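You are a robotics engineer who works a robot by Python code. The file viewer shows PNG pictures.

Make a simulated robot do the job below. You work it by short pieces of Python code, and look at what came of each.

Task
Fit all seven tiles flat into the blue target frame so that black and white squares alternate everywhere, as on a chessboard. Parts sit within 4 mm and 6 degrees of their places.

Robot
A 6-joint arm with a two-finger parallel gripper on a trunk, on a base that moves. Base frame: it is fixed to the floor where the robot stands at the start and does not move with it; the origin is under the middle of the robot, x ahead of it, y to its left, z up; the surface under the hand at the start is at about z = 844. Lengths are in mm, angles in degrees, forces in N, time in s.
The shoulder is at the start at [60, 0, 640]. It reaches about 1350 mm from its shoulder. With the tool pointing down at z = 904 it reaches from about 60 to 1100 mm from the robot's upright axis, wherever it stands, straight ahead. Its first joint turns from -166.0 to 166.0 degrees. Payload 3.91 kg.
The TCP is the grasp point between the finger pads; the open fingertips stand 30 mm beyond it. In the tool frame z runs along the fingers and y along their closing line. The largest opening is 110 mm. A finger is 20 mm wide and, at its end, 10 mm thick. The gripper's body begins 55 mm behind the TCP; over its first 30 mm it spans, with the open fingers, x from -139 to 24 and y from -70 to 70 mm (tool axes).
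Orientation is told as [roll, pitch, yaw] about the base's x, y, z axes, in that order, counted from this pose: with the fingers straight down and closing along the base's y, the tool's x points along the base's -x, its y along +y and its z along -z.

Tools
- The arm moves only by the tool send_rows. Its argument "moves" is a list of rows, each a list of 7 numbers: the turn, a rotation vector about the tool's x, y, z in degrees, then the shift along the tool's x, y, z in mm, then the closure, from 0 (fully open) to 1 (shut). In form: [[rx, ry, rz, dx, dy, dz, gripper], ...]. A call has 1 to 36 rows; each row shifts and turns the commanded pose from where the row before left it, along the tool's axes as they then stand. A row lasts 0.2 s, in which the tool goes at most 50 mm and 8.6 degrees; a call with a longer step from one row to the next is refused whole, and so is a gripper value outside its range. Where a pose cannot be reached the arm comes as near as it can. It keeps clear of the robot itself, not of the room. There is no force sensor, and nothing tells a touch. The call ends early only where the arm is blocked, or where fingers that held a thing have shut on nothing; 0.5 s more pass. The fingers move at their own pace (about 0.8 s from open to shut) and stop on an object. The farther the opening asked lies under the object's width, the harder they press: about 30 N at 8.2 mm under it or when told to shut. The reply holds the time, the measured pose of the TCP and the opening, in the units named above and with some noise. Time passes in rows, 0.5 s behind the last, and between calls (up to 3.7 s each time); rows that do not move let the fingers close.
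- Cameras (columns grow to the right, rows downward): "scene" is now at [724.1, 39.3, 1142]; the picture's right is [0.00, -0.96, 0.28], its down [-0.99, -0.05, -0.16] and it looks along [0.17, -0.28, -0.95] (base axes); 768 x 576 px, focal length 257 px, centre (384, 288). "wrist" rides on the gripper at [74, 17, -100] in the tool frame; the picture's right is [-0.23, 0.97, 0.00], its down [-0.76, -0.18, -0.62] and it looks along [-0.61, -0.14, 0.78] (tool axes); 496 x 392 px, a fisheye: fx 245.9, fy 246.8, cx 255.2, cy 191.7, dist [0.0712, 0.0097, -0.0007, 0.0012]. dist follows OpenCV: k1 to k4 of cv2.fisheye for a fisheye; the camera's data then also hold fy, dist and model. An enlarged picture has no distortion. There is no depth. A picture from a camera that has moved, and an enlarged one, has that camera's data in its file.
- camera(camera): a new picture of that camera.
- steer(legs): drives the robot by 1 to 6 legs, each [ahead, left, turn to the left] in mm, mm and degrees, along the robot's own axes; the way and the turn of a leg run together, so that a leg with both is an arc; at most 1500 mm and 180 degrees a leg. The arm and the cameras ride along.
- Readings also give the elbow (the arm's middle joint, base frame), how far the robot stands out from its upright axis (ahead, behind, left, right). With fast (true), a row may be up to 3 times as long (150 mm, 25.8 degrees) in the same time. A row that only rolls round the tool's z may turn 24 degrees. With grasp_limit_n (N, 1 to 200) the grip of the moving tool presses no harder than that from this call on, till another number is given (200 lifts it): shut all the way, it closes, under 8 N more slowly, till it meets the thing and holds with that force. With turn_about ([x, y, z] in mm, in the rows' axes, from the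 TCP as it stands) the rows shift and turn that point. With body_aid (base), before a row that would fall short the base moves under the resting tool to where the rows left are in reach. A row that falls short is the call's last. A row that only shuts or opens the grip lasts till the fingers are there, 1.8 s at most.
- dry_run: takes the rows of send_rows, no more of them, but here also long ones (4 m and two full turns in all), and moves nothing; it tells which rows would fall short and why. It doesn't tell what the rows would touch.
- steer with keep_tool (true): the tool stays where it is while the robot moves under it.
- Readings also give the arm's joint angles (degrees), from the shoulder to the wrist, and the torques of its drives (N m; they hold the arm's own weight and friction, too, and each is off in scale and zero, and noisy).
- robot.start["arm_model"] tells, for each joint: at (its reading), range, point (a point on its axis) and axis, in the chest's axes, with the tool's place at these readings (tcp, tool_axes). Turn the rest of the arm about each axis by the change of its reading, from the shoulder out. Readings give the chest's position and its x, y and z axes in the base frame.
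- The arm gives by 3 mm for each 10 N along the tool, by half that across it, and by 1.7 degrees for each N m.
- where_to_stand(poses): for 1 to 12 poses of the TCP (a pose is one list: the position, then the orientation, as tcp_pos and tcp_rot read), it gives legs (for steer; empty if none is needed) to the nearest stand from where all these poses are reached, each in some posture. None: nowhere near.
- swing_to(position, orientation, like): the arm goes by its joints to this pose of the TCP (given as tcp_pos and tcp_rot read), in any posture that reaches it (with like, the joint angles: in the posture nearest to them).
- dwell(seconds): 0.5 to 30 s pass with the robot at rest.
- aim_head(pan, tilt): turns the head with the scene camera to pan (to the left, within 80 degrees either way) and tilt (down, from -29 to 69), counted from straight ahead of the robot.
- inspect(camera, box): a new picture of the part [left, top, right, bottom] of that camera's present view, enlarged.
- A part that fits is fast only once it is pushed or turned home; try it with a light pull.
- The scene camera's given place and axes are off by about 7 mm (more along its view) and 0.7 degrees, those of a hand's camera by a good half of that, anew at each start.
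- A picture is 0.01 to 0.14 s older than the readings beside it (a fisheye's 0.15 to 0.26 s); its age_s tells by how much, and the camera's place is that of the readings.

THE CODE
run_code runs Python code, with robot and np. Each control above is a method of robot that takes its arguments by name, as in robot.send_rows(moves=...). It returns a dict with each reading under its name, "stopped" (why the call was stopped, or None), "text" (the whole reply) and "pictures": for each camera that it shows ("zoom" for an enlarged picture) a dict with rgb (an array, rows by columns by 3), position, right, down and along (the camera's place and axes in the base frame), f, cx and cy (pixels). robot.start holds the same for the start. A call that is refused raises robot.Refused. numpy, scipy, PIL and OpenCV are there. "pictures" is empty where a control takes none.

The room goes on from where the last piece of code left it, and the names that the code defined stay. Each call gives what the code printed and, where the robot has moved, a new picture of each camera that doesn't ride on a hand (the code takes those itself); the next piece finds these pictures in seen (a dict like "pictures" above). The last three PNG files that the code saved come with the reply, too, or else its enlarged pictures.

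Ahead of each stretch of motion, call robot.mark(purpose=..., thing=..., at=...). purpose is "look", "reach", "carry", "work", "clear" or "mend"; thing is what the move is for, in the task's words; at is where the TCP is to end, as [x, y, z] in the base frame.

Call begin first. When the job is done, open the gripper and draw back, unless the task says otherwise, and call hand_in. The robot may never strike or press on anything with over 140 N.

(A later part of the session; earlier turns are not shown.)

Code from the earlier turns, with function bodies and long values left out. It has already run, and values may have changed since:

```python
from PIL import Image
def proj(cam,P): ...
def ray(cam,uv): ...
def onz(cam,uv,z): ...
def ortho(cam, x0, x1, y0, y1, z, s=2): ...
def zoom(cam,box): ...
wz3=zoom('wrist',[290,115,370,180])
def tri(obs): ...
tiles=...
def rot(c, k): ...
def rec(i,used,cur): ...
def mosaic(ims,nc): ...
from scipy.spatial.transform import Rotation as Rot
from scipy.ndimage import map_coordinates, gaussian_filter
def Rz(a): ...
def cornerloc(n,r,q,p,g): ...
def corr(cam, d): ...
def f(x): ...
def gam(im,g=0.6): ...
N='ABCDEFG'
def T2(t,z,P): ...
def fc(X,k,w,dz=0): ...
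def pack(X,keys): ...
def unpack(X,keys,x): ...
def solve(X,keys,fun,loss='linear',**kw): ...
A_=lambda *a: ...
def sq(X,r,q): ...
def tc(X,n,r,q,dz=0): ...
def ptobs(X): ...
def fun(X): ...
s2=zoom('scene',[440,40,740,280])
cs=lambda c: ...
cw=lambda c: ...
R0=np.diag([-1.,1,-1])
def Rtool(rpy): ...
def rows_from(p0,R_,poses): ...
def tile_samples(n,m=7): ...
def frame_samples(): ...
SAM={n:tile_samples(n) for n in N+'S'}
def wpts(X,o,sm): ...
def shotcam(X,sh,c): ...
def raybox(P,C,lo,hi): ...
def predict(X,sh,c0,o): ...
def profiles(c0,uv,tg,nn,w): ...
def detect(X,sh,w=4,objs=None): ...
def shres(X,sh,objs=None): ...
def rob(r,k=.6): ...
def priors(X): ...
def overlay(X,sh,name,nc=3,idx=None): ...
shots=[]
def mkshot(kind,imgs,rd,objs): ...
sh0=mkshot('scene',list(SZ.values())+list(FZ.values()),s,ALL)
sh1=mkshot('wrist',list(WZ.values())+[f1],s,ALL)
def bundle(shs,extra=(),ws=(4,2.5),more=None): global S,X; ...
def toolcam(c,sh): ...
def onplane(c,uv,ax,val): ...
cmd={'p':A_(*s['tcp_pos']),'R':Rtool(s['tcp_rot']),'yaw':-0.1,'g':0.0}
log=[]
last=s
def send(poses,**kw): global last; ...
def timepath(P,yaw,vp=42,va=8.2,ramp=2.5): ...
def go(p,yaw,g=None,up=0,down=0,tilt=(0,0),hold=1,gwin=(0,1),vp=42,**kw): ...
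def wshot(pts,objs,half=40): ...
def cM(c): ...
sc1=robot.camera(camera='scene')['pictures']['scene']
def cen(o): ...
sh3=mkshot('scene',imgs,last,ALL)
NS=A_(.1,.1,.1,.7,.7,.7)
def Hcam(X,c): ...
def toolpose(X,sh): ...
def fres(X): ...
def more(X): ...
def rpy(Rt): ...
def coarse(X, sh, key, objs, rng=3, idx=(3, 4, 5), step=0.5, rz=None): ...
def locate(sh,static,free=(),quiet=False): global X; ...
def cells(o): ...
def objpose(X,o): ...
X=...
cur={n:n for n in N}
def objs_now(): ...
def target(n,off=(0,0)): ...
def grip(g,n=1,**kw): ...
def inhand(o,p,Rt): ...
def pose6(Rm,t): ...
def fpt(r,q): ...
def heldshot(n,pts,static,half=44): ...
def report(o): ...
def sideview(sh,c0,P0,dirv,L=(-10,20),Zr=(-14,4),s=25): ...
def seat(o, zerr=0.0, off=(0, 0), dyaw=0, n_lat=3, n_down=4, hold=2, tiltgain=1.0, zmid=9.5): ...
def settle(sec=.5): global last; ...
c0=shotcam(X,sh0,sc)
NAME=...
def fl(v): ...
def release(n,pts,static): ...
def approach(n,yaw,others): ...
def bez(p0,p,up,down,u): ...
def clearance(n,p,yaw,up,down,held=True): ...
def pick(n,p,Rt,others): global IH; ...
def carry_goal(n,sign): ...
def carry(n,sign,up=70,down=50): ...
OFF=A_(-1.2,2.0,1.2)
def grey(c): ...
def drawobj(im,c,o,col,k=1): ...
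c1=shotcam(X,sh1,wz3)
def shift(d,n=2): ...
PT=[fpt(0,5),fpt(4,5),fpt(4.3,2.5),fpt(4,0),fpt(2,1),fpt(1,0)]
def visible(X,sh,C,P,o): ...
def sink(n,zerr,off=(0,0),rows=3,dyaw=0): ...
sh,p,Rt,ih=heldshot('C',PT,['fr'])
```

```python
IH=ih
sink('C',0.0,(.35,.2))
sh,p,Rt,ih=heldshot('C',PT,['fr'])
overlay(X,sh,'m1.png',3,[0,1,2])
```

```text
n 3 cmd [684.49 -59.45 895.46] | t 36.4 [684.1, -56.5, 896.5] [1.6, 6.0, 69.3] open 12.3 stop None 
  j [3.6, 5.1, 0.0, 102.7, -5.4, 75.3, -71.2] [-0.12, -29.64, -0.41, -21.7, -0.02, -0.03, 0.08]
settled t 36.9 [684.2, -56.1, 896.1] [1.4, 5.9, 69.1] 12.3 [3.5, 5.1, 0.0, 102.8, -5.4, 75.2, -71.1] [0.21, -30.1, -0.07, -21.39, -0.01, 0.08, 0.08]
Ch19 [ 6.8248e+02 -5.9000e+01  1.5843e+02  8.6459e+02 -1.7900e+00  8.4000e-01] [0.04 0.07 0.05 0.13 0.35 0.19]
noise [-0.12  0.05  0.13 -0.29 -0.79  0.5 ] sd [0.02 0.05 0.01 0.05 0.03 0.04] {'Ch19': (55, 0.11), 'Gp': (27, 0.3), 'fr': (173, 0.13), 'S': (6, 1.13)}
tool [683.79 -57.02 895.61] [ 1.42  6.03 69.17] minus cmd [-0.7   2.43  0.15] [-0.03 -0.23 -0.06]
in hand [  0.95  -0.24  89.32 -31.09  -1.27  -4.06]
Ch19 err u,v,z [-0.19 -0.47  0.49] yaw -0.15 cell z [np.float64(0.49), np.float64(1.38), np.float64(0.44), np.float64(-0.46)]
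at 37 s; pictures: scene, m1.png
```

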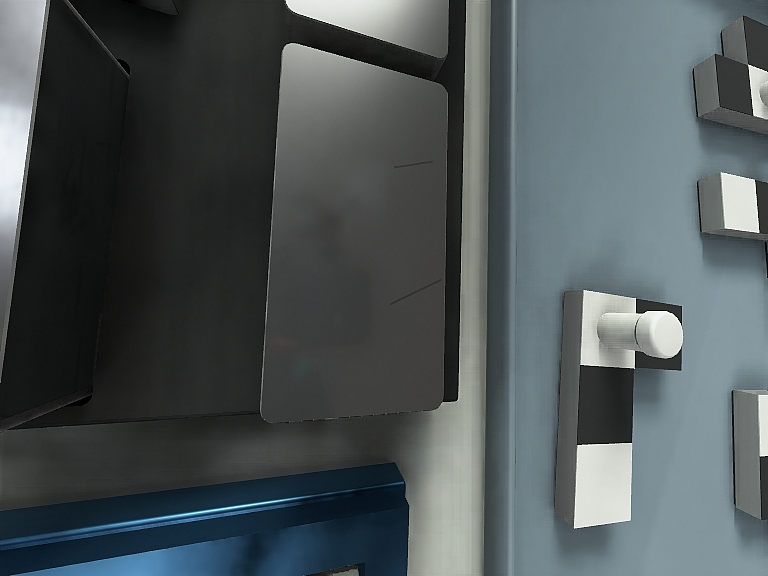

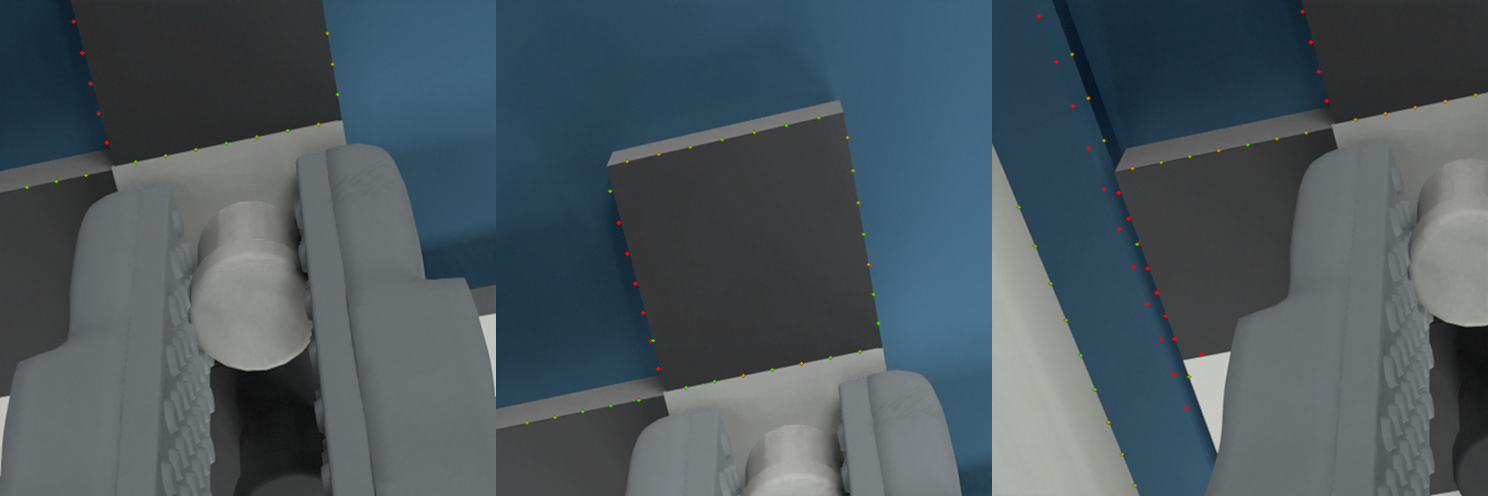

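```python
def profiles(c0,uv,tg,nn,w):
    if 'ch' not in c0: c0['ch']=[gaussian_filter(c0['rgb'][...,i].astype(np.float32),.8) for i in range(3)]
    ss=np.arange(-w,w+.01,.25);tt=np.arange(-6,6.1,1.5)
    Q=uv[:,None,None,:]+ss[None,:,None,None]*nn[:,None,None,:]+tt[None,None,:,None]*tg[:,None,None,:]-.5
    G=np.stack([gaussian_filter(np.gradient(map_coordinates(ch,[Q[...,1],Q[...,0]],order=1,mode='nearest').mean(2),.25,axis=1),[0,1.5]) for ch in c0['ch']])
    return ss,np.sqrt((G**2).mean(0))*np.where(G.mean(0)<0,-1,1)
for k in N+'S': SAM[k][SAM[k][:,9]>0,9]=0
SAM['S']=SAM['S'][(SAM['S'][:,6]>0)|(SAM['S'][:,7]>0)];SAM['S'][:,9]=1
X[cur['C']]=pose6(Rt@IH[0],p+Rt@IH[1])
locate(sh,['fr'],[cur['C']]);report(cur['C'])
if abs(X[cur['C']][3]-864.1)<1:
    sh=release('C',PT,['fr'])
    overlay(X,sh,'m2.png',3,[0,1,2])
    print(clearance('A',objpose(X,'A')[1]+[0,0,54]-OFF,X['A'][2]+90,50,25,held=False))
    sh,p,Rt=approach('A',X['A'][2]+90,'BE')
```

```text
Ch19 [ 6.8258e+02 -5.8660e+01  1.5840e+02  8.6410e+02 -7.0000e-02  6.0000e-02] [0.03 0.03 0.03 0.1  0.19 0.1 ]
noise [-0.12  0.05  0.13 -0.29 -0.79  0.5 ] sd [0.02 0.05 0.01 0.05 0.03 0.04] {'Ch19': (84, 0.08), 'Gp': (27, 0.27), 'fr': (181, 0.13)}
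tool [683.79 -57.02 895.61] [ 1.42  6.03 69.17] minus cmd [-0.7   2.43  0.15] [-0.03 -0.23 -0.05]
Ch19 err u,v,z [-0.22 -0.12 -0.  ] yaw -0.18 cell z [np.float64(-0.0), np.float64(0.04), np.float64(-0.02), np.float64(-0.05)]
n 1 cmd [684.49 -59.45 895.46] | t 37.9 [684.2, -56.0, 896.0] [1.7, 6.0, 69.2] open 26.6 stop None 
  j [3.5, 5.1, 0.0, 102.8, -5.4, 75.2, -71.1] [0.07, -29.37, -0.44, -21.89, -0.12, 0.07, 0.03]
settled t 38.4 [684.2, -56.0, 896.0] [1.7, 6.1, 69.2] 26.6 [3.5, 5.2, 0.0, 102.8, -5.4, 75.2, -71.1] [0.22, -29.83, -0.15, -21.41, 0.01, -0.01, 0.03]
Cp [682.75 -58.7  158.43] [0.01 0.01 0.02]
Gp [ 693.04  -33.91 -111.29] [0.02 0.02 0.04]
noise [-0.13  0.04  0.13 -0.27 -0.73  0.38] sd [0.02 0.05 0.01 0.05 0.03 0.04] {'Cp': (124, 0.18), 'Gp': (85, 0.2), 'fr': (167, 0.11), 'S': (8, 0.77)}
tool [683.73 -56.76 895.47] [ 1.45  6.04 69.16] minus cmd [-0.76  2.69  0.01] [-0.03 -0.2  -0.06]
Cp err u,v,z [-0.05 -0.09  0.  ] yaw -0.15 cell z [np.float64(0.0), np.float64(0.0), np.float64(0.0), np.float64(0.0)]
Gp err u,v,z [0.48 0.77 0.  ] yaw 0.13 cell z [np.float64(0.0), np.float64(0.0), np.float64(0.0)]
{'C': 6.4, 'G': 10.1, 'blocks': 20.7, 'E': 32.4, 'A': 18.2}
n 12 cmd [991.16  74.31 908.84] | t 41.9 [990.9, 77.4, 908.1] [0.0, 0.3, 72.4] open 26.6 stop None 
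  j [-4.8, 35.0, 0.0, 57.6, -0.2, 87.1, -67.6] [0.87, -59.28, -0.17, -22.05, 0.1, -0.09, 0.04]
settled t 42.4 [990.5, 76.9, 908.4] [0.0, 0.3, 72.4] 26.6 [-4.8, 35.0, 0.0, 57.6, -0.2, 87.1, -67.6] [0.41, -58.64, -0.19, -22.35, 0.06, -0.02, 0.05]
noise [-0.08  0.06  0.   -0.1  -0.24 -0.24] sd [0.04 0.05 0.01 0.05 0.04 0.03] {'A': (173, 0.21), 'B': (61, 0.17)}
tool [989.1   77.57 908.78] [-0.11  0.22 72.36] minus cmd [-2.06  3.25 -0.06] [-0.24 -0.04 -0.21]
knob in tool [ 0.7292113  -1.09666071 52.74483306]
at 42 s; pictures: scene, m2.png, m1.png, w0.png
```

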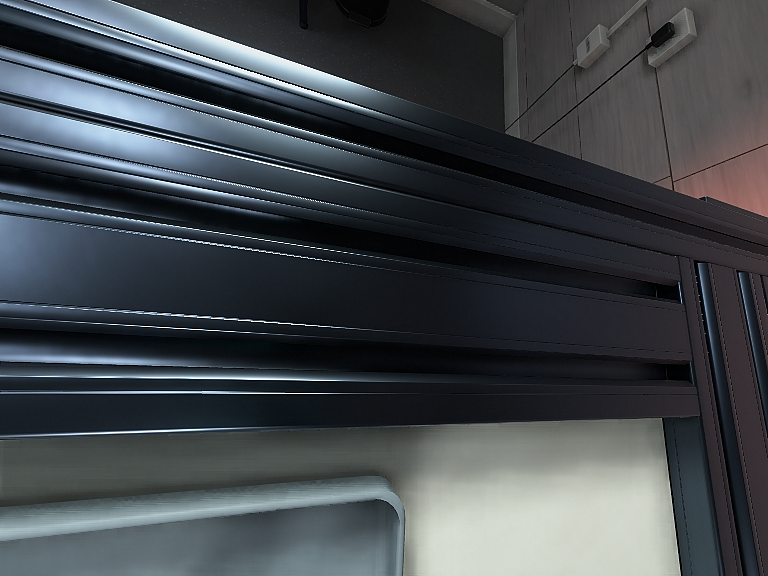

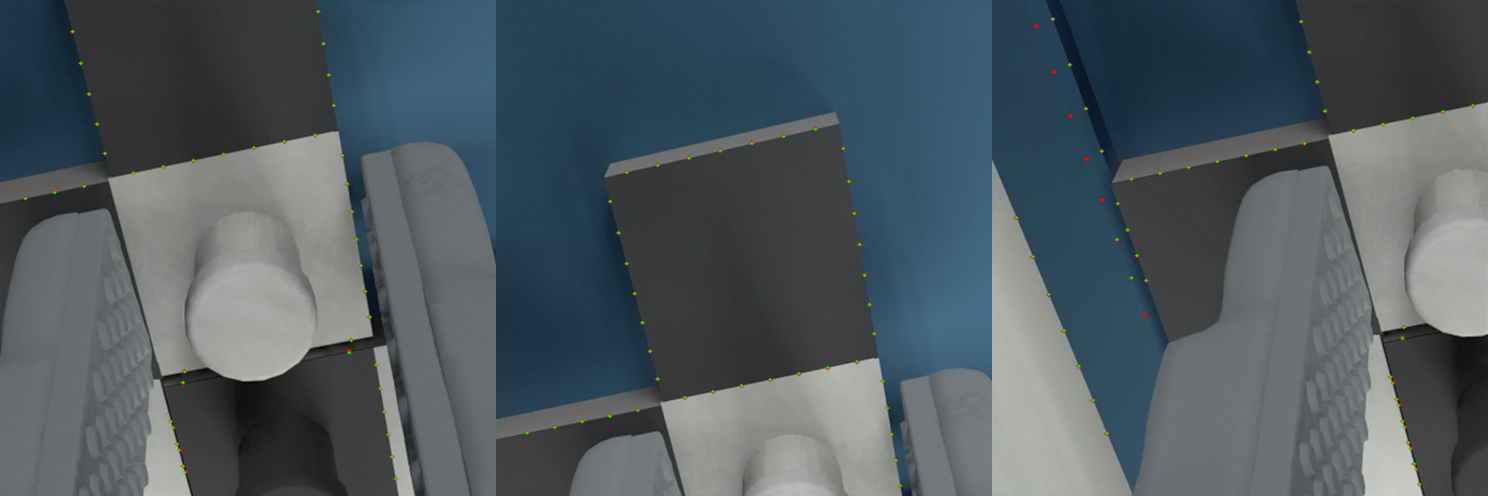

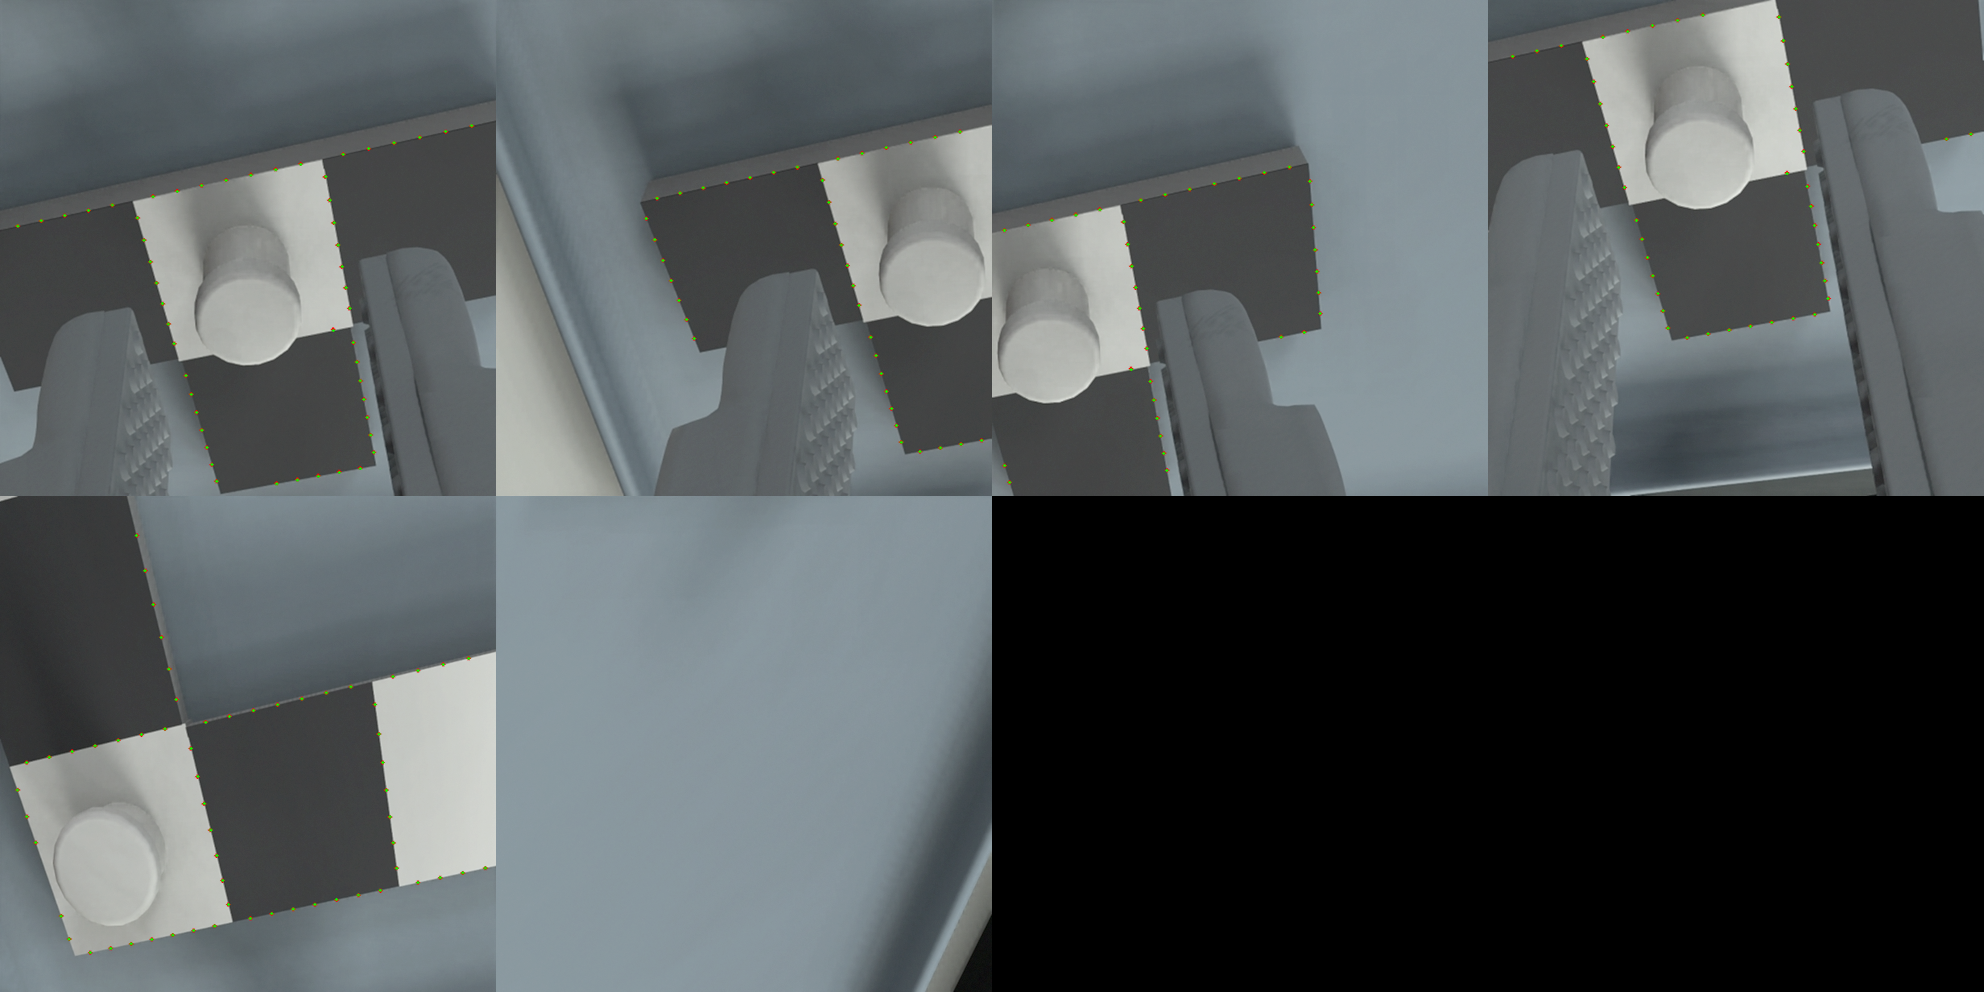

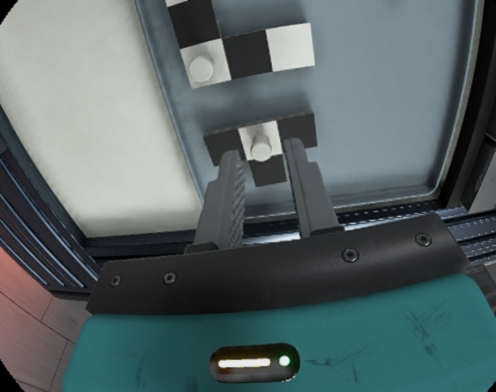

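```python
def carry(n,sign,up=70,down=50,off=(0,0)):
    g,yaw=carry_goal(n,sign);g=g+Rz(X['fr'][2])@A_(off[0],off[1],0);cl=clearance(n,g,yaw,up,down);print(g,yaw,cl)
    assert min(cl.values(),default=99)>7
    robot.mark(purpose='carry',thing=NAME[n],at=fl(target(n)[0]+[0,0,32]))
    go(g,yaw,up=up,down=down,hold=0);settle()
    Image.fromarray(log[-1]['cam']['rgb']).resize((992,784),Image.LANCZOS).save('w0.png')
ok=pick('A',p,Rt,'B');print(ok)
if ok:
    IH[1][2]=32;OFF=A_(-1.5,2.0,1.2)
    carry('A',-1,80,70,off=(-.2,1.0))
    PT=[fpt(0,0),fpt(4.3,-.3),fpt(4.3,2),fpt(1,0),fpt(0,1.5),fpt(1,2),fpt(2,1)]
    sh,p,Rt,ih=heldshot('A',PT,['fr','S'])
    locate(sh,['fr','S'],['Gp','Cp']);report('Gp');report('Cp')
    overlay(X,sh,'m1.png',4,[0,1,2,3,4,7,8,9])
```

```text
n 4 cmd [992.02  73.06 888.3 ] | t 43.6 [989.6, 75.4, 889.8] [0.0, 0.3, 72.4] open 26.6 stop None 
  j [-4.6, 35.1, 0.0, 59.5, -0.2, 85.1, -67.7] [0.57, -59.29, -0.15, -22.06, 0.1, -0.12, -0.03]
noise [-0.    0.05  0.02  0.7   0.81  1.69] sd [0.04 0.06 0.01 0.04 0.03 0.03] {'A': (117, 0.23), 'B': (52, 0.18)}
tool [990.07  75.5  891.2 ] [-5.000e-02  2.900e-01  7.235e+01] minus cmd [-1.95  2.44  2.91] [-0.29  0.04 -0.23]
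knob in tool [-0.9192284   0.38304012 35.16376679]
n 1 cmd [992.02  73.06 888.3 ] | t 44.1 [989.4, 75.4, 890.1] [0.0, 0.2, 72.5] open 12.3 stop None 
  j [-4.6, 35.1, 0.0, 59.6, 0.0, 85.1, -67.9] [-0.05, -58.84, -0.42, -22.08, 0.11, -0.11, 0.0]
True
[655.46138357   8.55059409 907.4       ] -111.64379882003406 {'E': 47.8, 'blocks': 27.6, 'G': 29.8}
n 26 cmd [655.46   8.55 907.4 ] | t 49.8 [655.2, 9.6, 907.2] [-0.1, 0.1, -111.4] open 12.3 stop None 
  j [-0.9, 0.8, 0.0, 106.4, 0.1, 72.6, 112.2] [0.83, -26.8, -0.43, -21.89, -0.26, 0.14, 0.02]
settled t 50.3 [655.0, 9.4, 907.4] [-0.1, 0.1, -111.4] 12.3 [-0.9, 0.8, 0.0, 106.4, 0.1, 72.6, 112.2] [-0.33, -25.29, -0.18, -21.98, -0.22, 0.11, -0.02]
Ah23 [ 6.5356e+02  8.6700e+00  1.5895e+02  8.7361e+02 -1.6000e-01 -2.4000e-01] [0.02 0.03 0.07 0.04 0.05 0.13]
noise [-0.07 -0.07  0.19  0.29  0.63  0.13] sd [0.03 0.06 0.02 0.08 0.02 0.03] {'Ah23': (126, 0.11), 'Cp': (157, 0.33), 'Gp': (126, 0.63), 'fr': (149, 0.1), 'S': (23, 0.4)}
tool [653.84   9.66 907.12] [ 4.0000e-02  8.0000e-02 -1.1126e+02] minus cmd [-1.62  1.11 -0.28] [ 0.06 -0.07  0.38]
in hand [ 1.070e+00  7.000e-02 -8.979e+01 -3.352e+01  2.400e-01 -1.400e-01]
Ah23 err u,v,z [0.11 0.02 9.51] yaw 0.37 cell z [np.float64(9.51), np.float64(9.38), np.float64(9.63), np.float64(9.53)]
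Gp [ 692.94  -33.94 -111.34] [0.01 0.01 0.04]
Cp [682.72 -58.66 158.4 ] [0.01 0.02 0.02]
noise [-0.07 -0.09  0.19  0.26  0.63  0.13] sd [0.03 0.06 0.02 0.09 0.02 0.03] {'Ah23': (126, 0.15), 'Cp': (157, 0.25), 'Gp': (126, 0.28), 'fr': (149, 0.1), 'S': (23, 0.4)}
tool [653.81   9.66 907.12] [ 5.0000e-02  1.0000e-01 -1.1125e+02] minus cmd [-1.65  1.11 -0.28] [ 0.07 -0.09  0.39]
Gp err u,v,z [0.4  0.71 0.  ] yaw 0.08 cell z [np.float64(0.0), np.float64(0.0), np.float64(0.0)]
Cp err u,v,z [-0.09 -0.07  0.  ] yaw -0.18 cell z [np.float64(0.0), np.float64(0.0), np.float64(0.0), np.float64(0.0)]
at 50 s; pictures: scene, w0.png, m1.png
```

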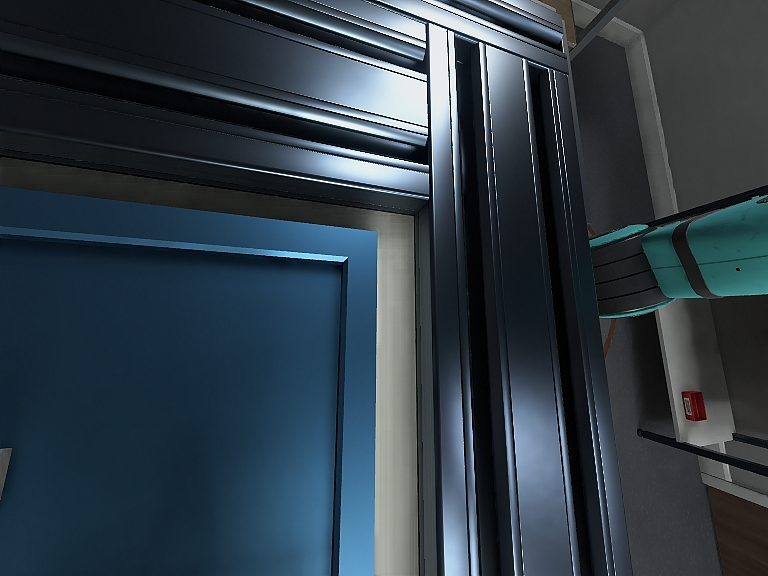

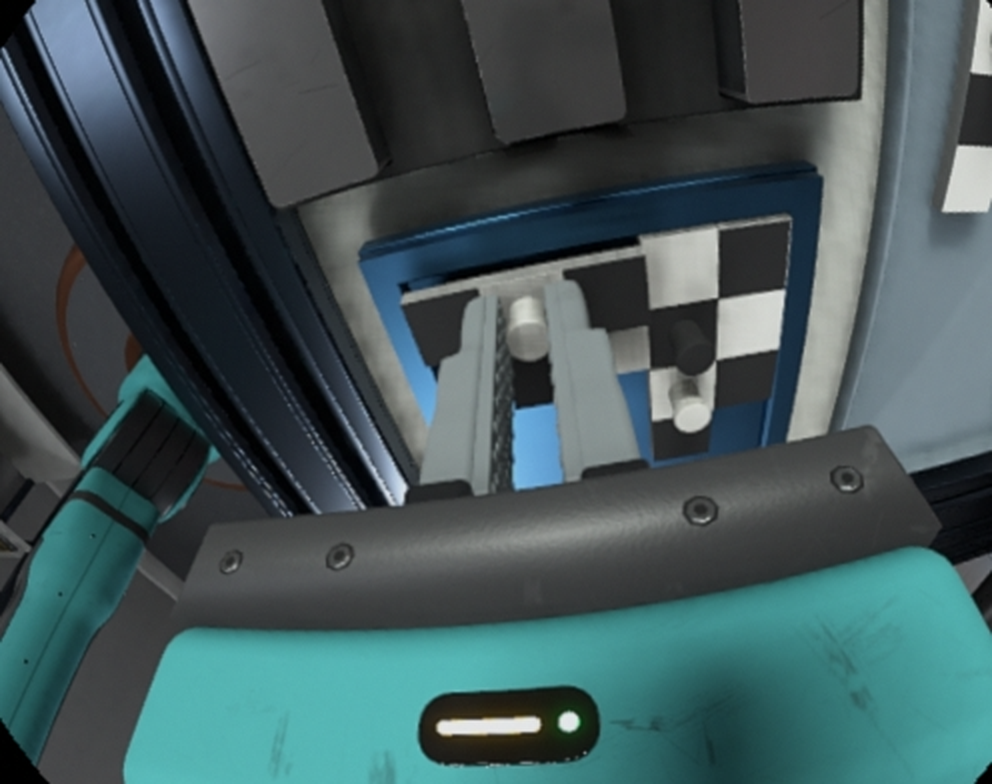

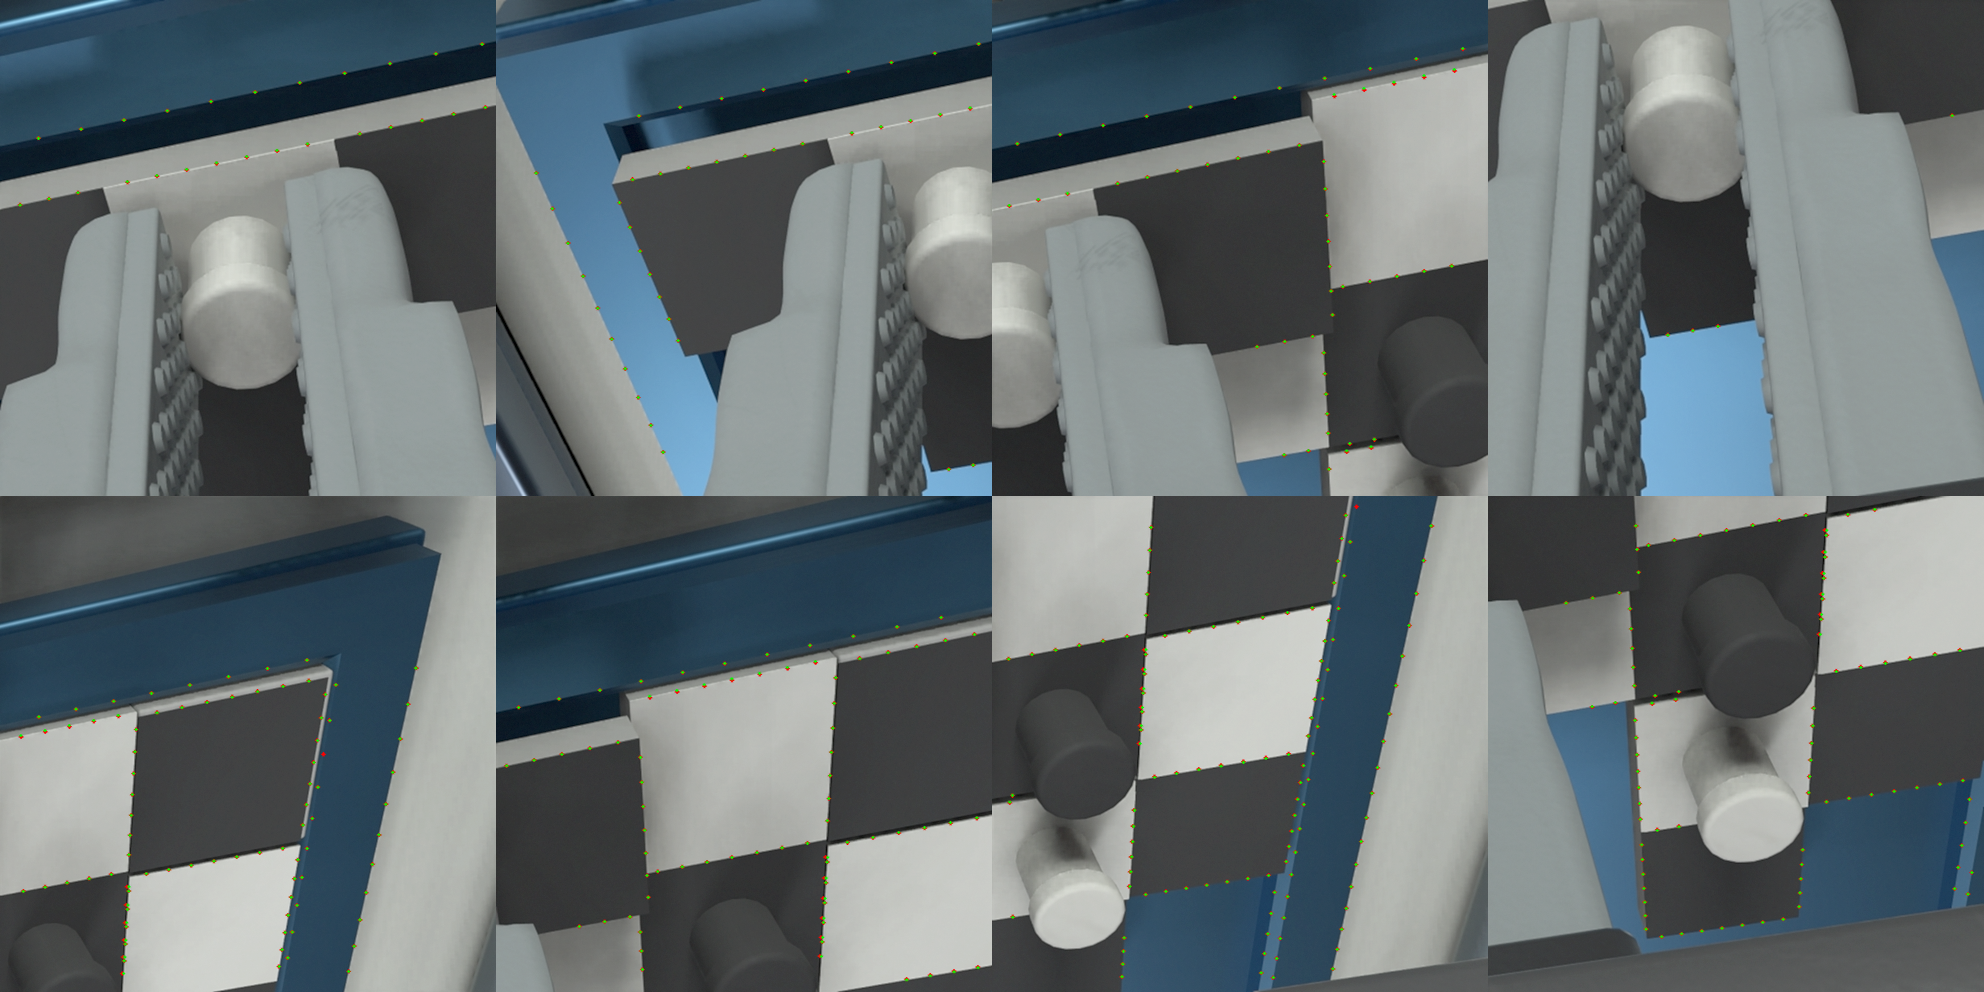

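```python
def sink(n,zerr,off=(0,0),prof=((.15,.8),(.55,1),(1,1)),dyaw=0):
    o=cur[n];tp,ty=target(n,off);t=objpose(X,o)[1];d=tp+[0,0,zerr]-t
    send([(cmd['p']+d*[b,b,a],Rz(dyaw*b)@cmd['R'],cmd['g']) for a,b in prof]);cmd['yaw']+=dyaw;settle()
ENT=((0,1),(.2,1),(.6,1),(1,1))
IH=ih
sink('A',5.6,(0,.9),ENT,dyaw=-.3)
sh,p,Rt,ih=heldshot('A',PT,['fr','S'])
overlay(X,sh,'m1.png',3,[0,1,2])
```

```text
n 4 cmd [655.68   9.41 903.49] | t 51.5 [653.9, 10.2, 902.0] [-0.1, 0.1, -111.8] open 12.3 stop None 
  j [-1.0, 0.9, 0.0, 106.7, 0.1, 72.3, 112.7] [0.84, -26.34, -0.31, -21.8, -0.16, 0.03, 0.03]
settled t 52.0 [653.8, 10.2, 902.1] [0.0, 0.1, -111.8] 12.3 [-1.0, 0.9, 0.0, 106.7, 0.1, 72.3, 112.7] [0.47, -25.93, -0.61, -22.25, -0.24, 0.09, 0.04]
Ah24 [ 6.5397e+02  6.7700e+00  1.5842e+02  8.6761e+02  8.0000e-02 -3.8000e-01] [0.02 0.03 0.07 0.05 0.05 0.14]
noise [-0.09 -0.24  0.01  1.12 -0.42 -3.38] sd [0.08 0.09 0.04 0.28 0.65 0.05] {'Ah24': (125, 0.14), 'Cp': (65, 0.49), 'Gp': (31, 1.52), 'fr': (79, 0.24), 'S': (11, 0.28)}
tool [653.87   7.6  900.55] [ 1.300e-01  5.000e-02 -1.118e+02] minus cmd [-1.81 -1.81 -2.94] [-0.01 -0.14  0.14]
in hand [  0.76   0.33 -89.78 -32.94   0.19   0.17]
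Ah24 err u,v,z [ 1.2  -1.6   3.51] yaw -0.16 cell z [np.float64(3.51), np.float64(3.36), np.float64(3.66), np.float64(3.41)]
at 52 s; pictures: scene, m1.png
```

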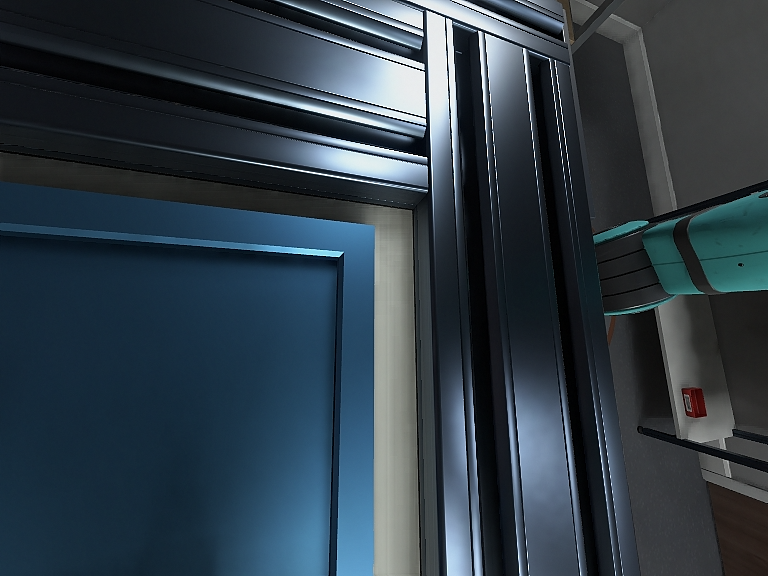

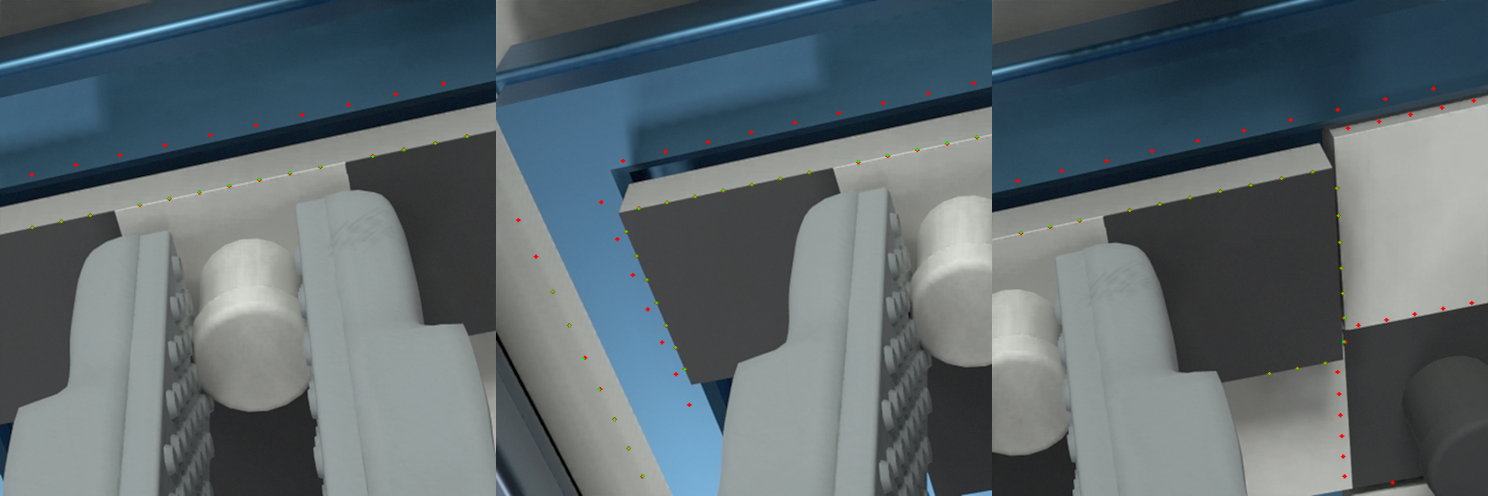

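```python
def locate(sh,static,free=(),quiet=False):
    global X
    k='n%d'%sh['id'];X[k]=np.zeros(6)
    wide=list(dict.fromkeys(list(static)+[o for o in sh['objs'] if o[1:2]!='h' and o not in free or o[1:2]=='p']))
    coarse(X,sh,k,wide,rng=3.5)
    for w,ob in ((7,wide),(4,wide),(3,static),(2,static)):
        detect(X,sh,w,ob)
        X,S_,R=solve(X,[k],lambda Y:np.r_[rob(shres(Y,sh),w/4)/.5,Y[k]/NS],max_nfev=15)
    for o in free:
        six=len(X[o])==6
        coarse(X,sh,o,[o],idx=(0,1,2,3) if six else (0,1,2),rng=(3,3,3,3) if six else (1.5,1.5,1.5),step=(.5,.5,1,.5) if six else (.25,.25,.5));x0=X[o].copy()
        for w in ((6,3,2) if six else (3,2)):
            detect(X,sh,w,[o])
            X,So,R=solve(X,[o],lambda Y:np.r_[rob(shres(Y,sh),w/4)/.5,(Y[o]-x0)/3],max_nfev=15)
        if not quiet: print(o,X[o].round(2),So[o].round(2))
    detect(X,sh,2.5)
    p,Rt=toolpose(X,sh);sh.setdefault('cmdp',cmd['p'].copy());sh.setdefault('cmdR',cmd['R'].copy())
    print('noise',X[k].round(2),'sd',S_[k].round(2),{o:(len(r),round(float(np.median(np.abs(r))),2)) for o in sh['objs'] for r in [shres(X,sh,[o])] if len(r)})
    print('tool',p.round(2),rpy(Rt).round(2),'minus cmd',(p-sh['cmdp']).round(2),Rot.from_matrix(Rt@sh['cmdR'].T).as_rotvec(degrees=True).round(2))
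    return p,Rt
np.set_printoptions(suppress=True)
p,Rt=locate(sh,['fr','S']);o=cur['A'];X[o]=pose6(Rt@IH[0],p+Rt@IH[1])
p,Rt=locate(sh,['fr','S'],[o]);report(o);ih=inhand(o,p,Rt)
overlay(X,sh,'m1.png',3,[0,1,2])
```

```text
noise [ 0.01 -0.13  0.05  0.56  2.11 -0.44] sd [0.03 0.06 0.02 0.08 0.02 0.03] {'Ah24': (28, 1.67), 'Cp': (140, 0.3), 'Gp': (127, 0.24), 'fr': (143, 0.12), 'S': (23, 0.38)}
tool [653.32  10.13 903.5 ] [  -0.01    0.09 -111.77] minus cmd [-2.36  0.72  0.  ] [ 0.09 -0.03  0.17]
Ah24 [653.34   9.36 158.46 870.55   0.18  -0.29] [0.02 0.03 0.07 0.05 0.05 0.14]
noise [ 0.01 -0.15  0.06  0.53  2.11 -0.44] sd [0.03 0.06 0.02 0.08 0.02 0.03] {'Ah24': (125, 0.14), 'Cp': (140, 0.3), 'Gp': (127, 0.26), 'fr': (141, 0.12), 'S': (23, 0.38)}
tool [653.29  10.13 903.49] [   0.01    0.11 -111.76] minus cmd [-2.38  0.72 -0.  ] [ 0.09 -0.05  0.18]
Ah24 err u,v,z [-0.34  0.58  6.45] yaw -0.12 cell z [np.float64(6.45), np.float64(6.36), np.float64(6.54), np.float64(6.32)]
at 52 s; pictures: m1.png
```

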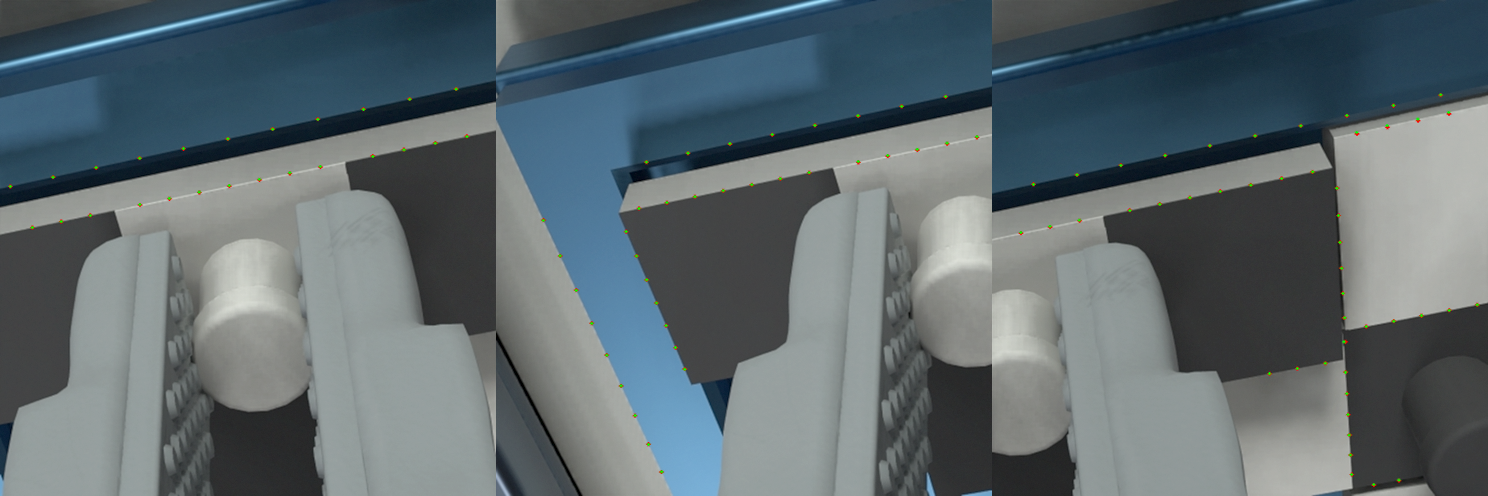

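```python
def heldshot(n,pts,static,half=44):
    o=n+'h%d'%len(shots);p=A_(*last['tcp_pos']);Rt=Rtool(last['tcp_rot'])
    X[o]=pose6(Rt@IH[0],p+Rt@IH[1]);cur[n]=o
    sh=wshot(cells(o)+pts,objs_now(),half)
    import io,contextlib
    with contextlib.redirect_stdout(io.StringIO()): p,Rt=locate(sh,static)
    X[o]=pose6(Rt@IH[0],p+Rt@IH[1])
    p,Rt=locate(sh,static,[o])
    ih=inhand(o,p,Rt);print('in hand',pose6(R0@ih[0],R0@ih[1]).round(2))
    report(o);return sh,p,Rt,ih
def report(o):
    n=o[0];tp,ty=target(n);Rm,t=objpose(X,o);F=Rz(X['fr'][2])
    print(o,'err u,v,z',((t-tp)@F).round(2),'yaw',round((X[o][2]-ty+180)%360-180,2),'cell z',np.round([c[2]-tp[2] for c in cells(o)],2))
IH=ih
sink('A',0.0,(.4,.4),((.1,.8),(.4,1),(.75,1),(1,1)))
sh,p,Rt,ih=heldshot('A',PT,['fr','S'])
overlay(X,sh,'m1.png',3,[0,1,2])
```

```text
n 4 cmd [656.3    8.97 897.05] | t 53.8 [655.3, 10.0, 897.1] [0.0, 0.1, -111.8] open 12.3 stop None 
  j [-1.0, 1.1, 0.0, 107.1, 0.1, 71.6, 112.7] [-0.77, -24.32, -0.29, -19.6, -0.08, 0.08, 0.12]
settled t 54.3 [655.3, 10.0, 897.1] [0.0, 0.1, -111.7] 12.3 [-1.0, 1.1, 0.0, 107.1, 0.1, 71.6, 112.7] [-0.21, -23.94, -0.33, -19.83, 0.07, 0.14, 0.11]
Ah25 [654.62   9.34 158.55 864.26  -0.17  -0.27] [0.02 0.03 0.08 0.05 0.06 0.14]
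noise [-0.   -0.09  0.07 -0.35  2.71  0.66] sd [0.05 0.06 0.03 0.07 0.07 0.04] {'Ah25': (110, 0.18), 'Cp': (133, 0.35), 'Gp': (155, 0.43), 'fr': (96, 0.16), 'S': (22, 0.1)}
tool [654.75  10.22 897.35] [   0.02    0.01 -111.76] minus cmd [-1.55  1.25  0.3 ] [ 0.   -0.02  0.18]
in hand [  0.87   0.2  -89.69 -33.09   0.3   -0.07]
Ah25 err u,v,z [0.86 1.04 0.16] yaw -0.03 cell z [0.16 0.01 0.3  0.18]
at 54 s; pictures: scene, m1.png
```

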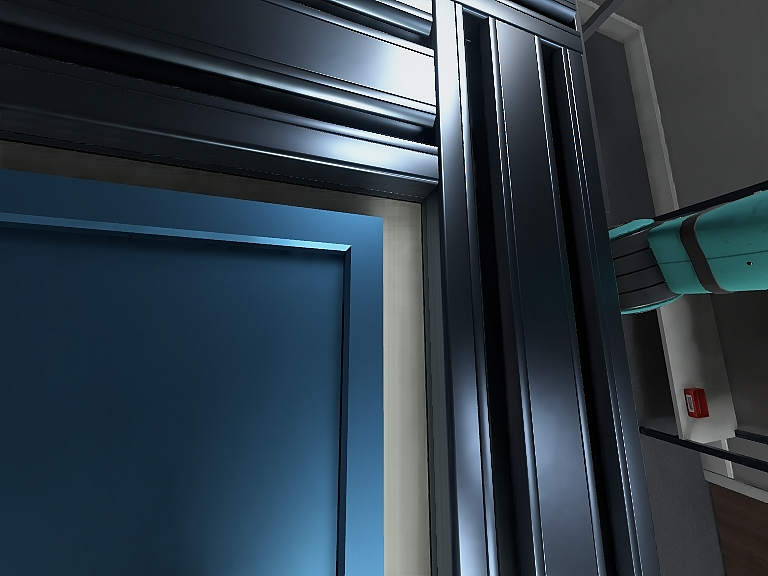

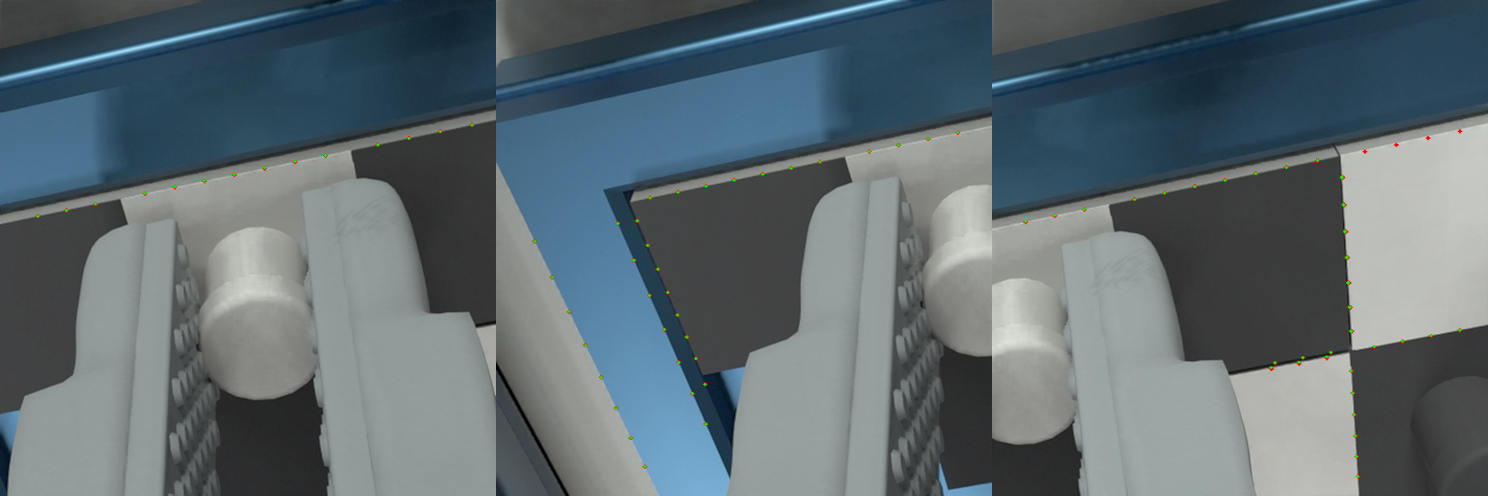

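```python
c3=shotcam(X,sh3,sc1)
e1=tri([(c0,(594,122)),(c3,(567,52))]);e2=tri([(c0,(546,216)),(c3,(475,360))]);e3=tri([(shotcam(X,sh0,s2),(1092-768,347)),(c3,(522,305))])
print(e1,e2,e3)
Rq=Rz(X['F'][2])@R0;tq=objpose(X,'F')[1]+[0,0,32]
print('in tool at the grip',[((e[0]-tq)@Rq).round() for e in (e1,e2,e3)])
sh=release('A',PT,['fr','S'])
overlay(X,sh,'m2.png',3,[0,1,2])
print(clearance('F',objpose(X,'F')[1]+[0,0,54]-OFF,X['F'][2],50,25,held=False))
```

```text
(array([1001.7, -327.5,  928. ]), array([0.3, 0.3])) (array([ 884.4, -285.9,  871.4]), array([3.9, 3.9])) (array([ 911.5, -285.3,  908.6]), array([0.1, 0.1]))
in tool at the grip [array([-161.,  -84.,  -40.]), array([-37., -93.,  17.]), array([-62., -81., -21.])]
n 1 cmd [656.3    8.97 897.05] | t 54.9 [655.1, 10.2, 895.4] [-0.1, 0.0, -111.7] open 26.3 stop None 
  j [-1.0, 1.2, 0.0, 107.2, 0.1, 71.6, 112.7] [0.46, -25.96, -0.11, -21.45, -0.17, 0.09, 0.09]
settled t 55.4 [655.1, 10.2, 895.5] [-0.1, 0.0, -111.7] 26.3 [-1.0, 1.2, 0.0, 107.1, 0.1, 71.6, 112.7] [0.39, -25.61, -0.37, -21.68, -0.18, 0.09, 0.05]
Ap [654.59   9.3  158.33] [0.01 0.01 0.02]
Cp [682.73 -58.67 158.48] [0.01 0.03 0.04]
Gp [ 693.04  -33.97 -111.03] [0.02 0.02 0.05]
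noise [-0.12 -0.16  0.06  0.79  0.91 -1.01] sd [0.06 0.07 0.04 0.07 0.09 0.04] {'Ap': (161, 0.33), 'Cp': (106, 0.36), 'Gp': (122, 0.45), 'fr': (74, 0.13), 'S': (22, 0.16)}
tool [654.68  10.77 896.16] [  -0.     -0.03 -111.79] minus cmd [-1.61  1.8  -0.89] [-0.03  0.02  0.16]
Ap err u,v,z [0.84 0.99 0.  ] yaw -0.25 cell z [0. 0. 0. 0.]
Cp err u,v,z [-0.07 -0.07  0.  ] yaw -0.1 cell z [0. 0. 0. 0.]
Gp err u,v,z [0.5  0.71 0.  ] yaw 0.39 cell z [0. 0. 0.]
{'A': 6.9, 'G': 20.1}
at 55 s; pictures: scene, m2.png
```

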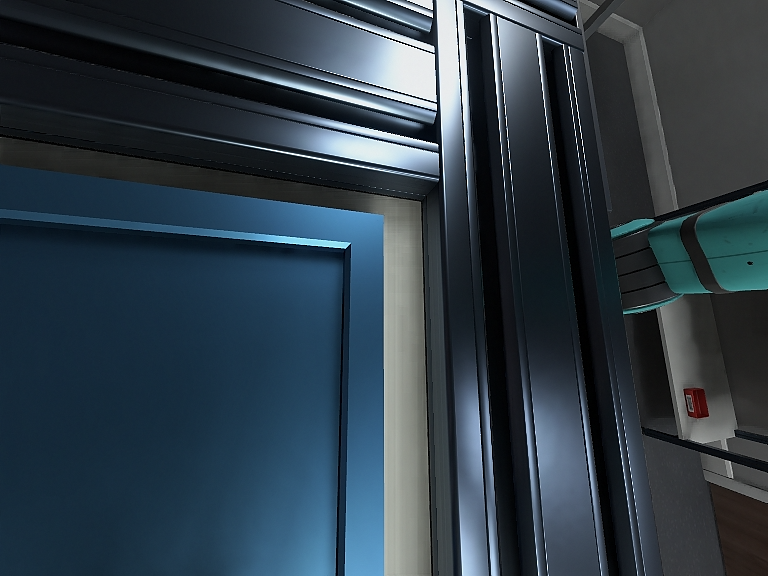

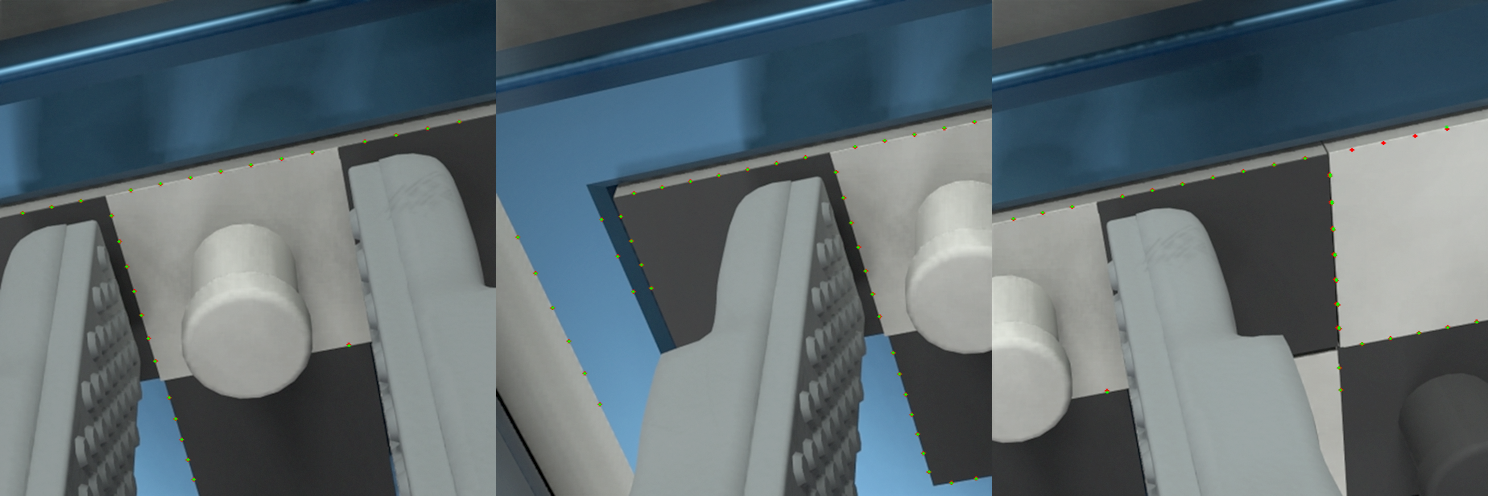

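```python
OFF=A_(-1.0,1.8,0.6)
sh,p,Rt=approach('F',X['F'][2]+10,'DE')
```

```text
n 15 cmd [ 888.18 -187.77  909.44] | t 59.6 [887.2, -185.5, 909.5] [0.1, 0.1, -13.4] open 26.3 stop None 
  j [12.6, 25.2, 0.0, 73.5, 0.0, 81.1, 0.8] [-0.18, -49.91, -0.31, -22.47, -0.1, -0.09, 0.1]
settled t 60.1 [887.4, -185.3, 909.8] [0.1, 0.1, -13.4] 26.3 [12.6, 25.2, 0.0, 73.4, 0.0, 81.2, 0.8] [0.4, -50.15, -0.23, -22.67, -0.05, -0.18, 0.07]
noise [0.08 0.06 0.06 0.97 1.66 0.46] sd [0.02 0.03 0.01 0.03 0.03 0.04] {'B': (21, 0.06), 'D': (83, 0.15), 'E': (81, 0.1), 'F': (175, 0.15)}
tool [ 887.07 -184.36  910.06] [ -0.11   0.15 -13.45] minus cmd [-1.1   3.42  0.62] [-0.07  0.17 -0.04]
knob in tool [-0.61742955 -1.45048193 54.02535434]
at 60 s; pictures: scene, m1.png, w0.png
```

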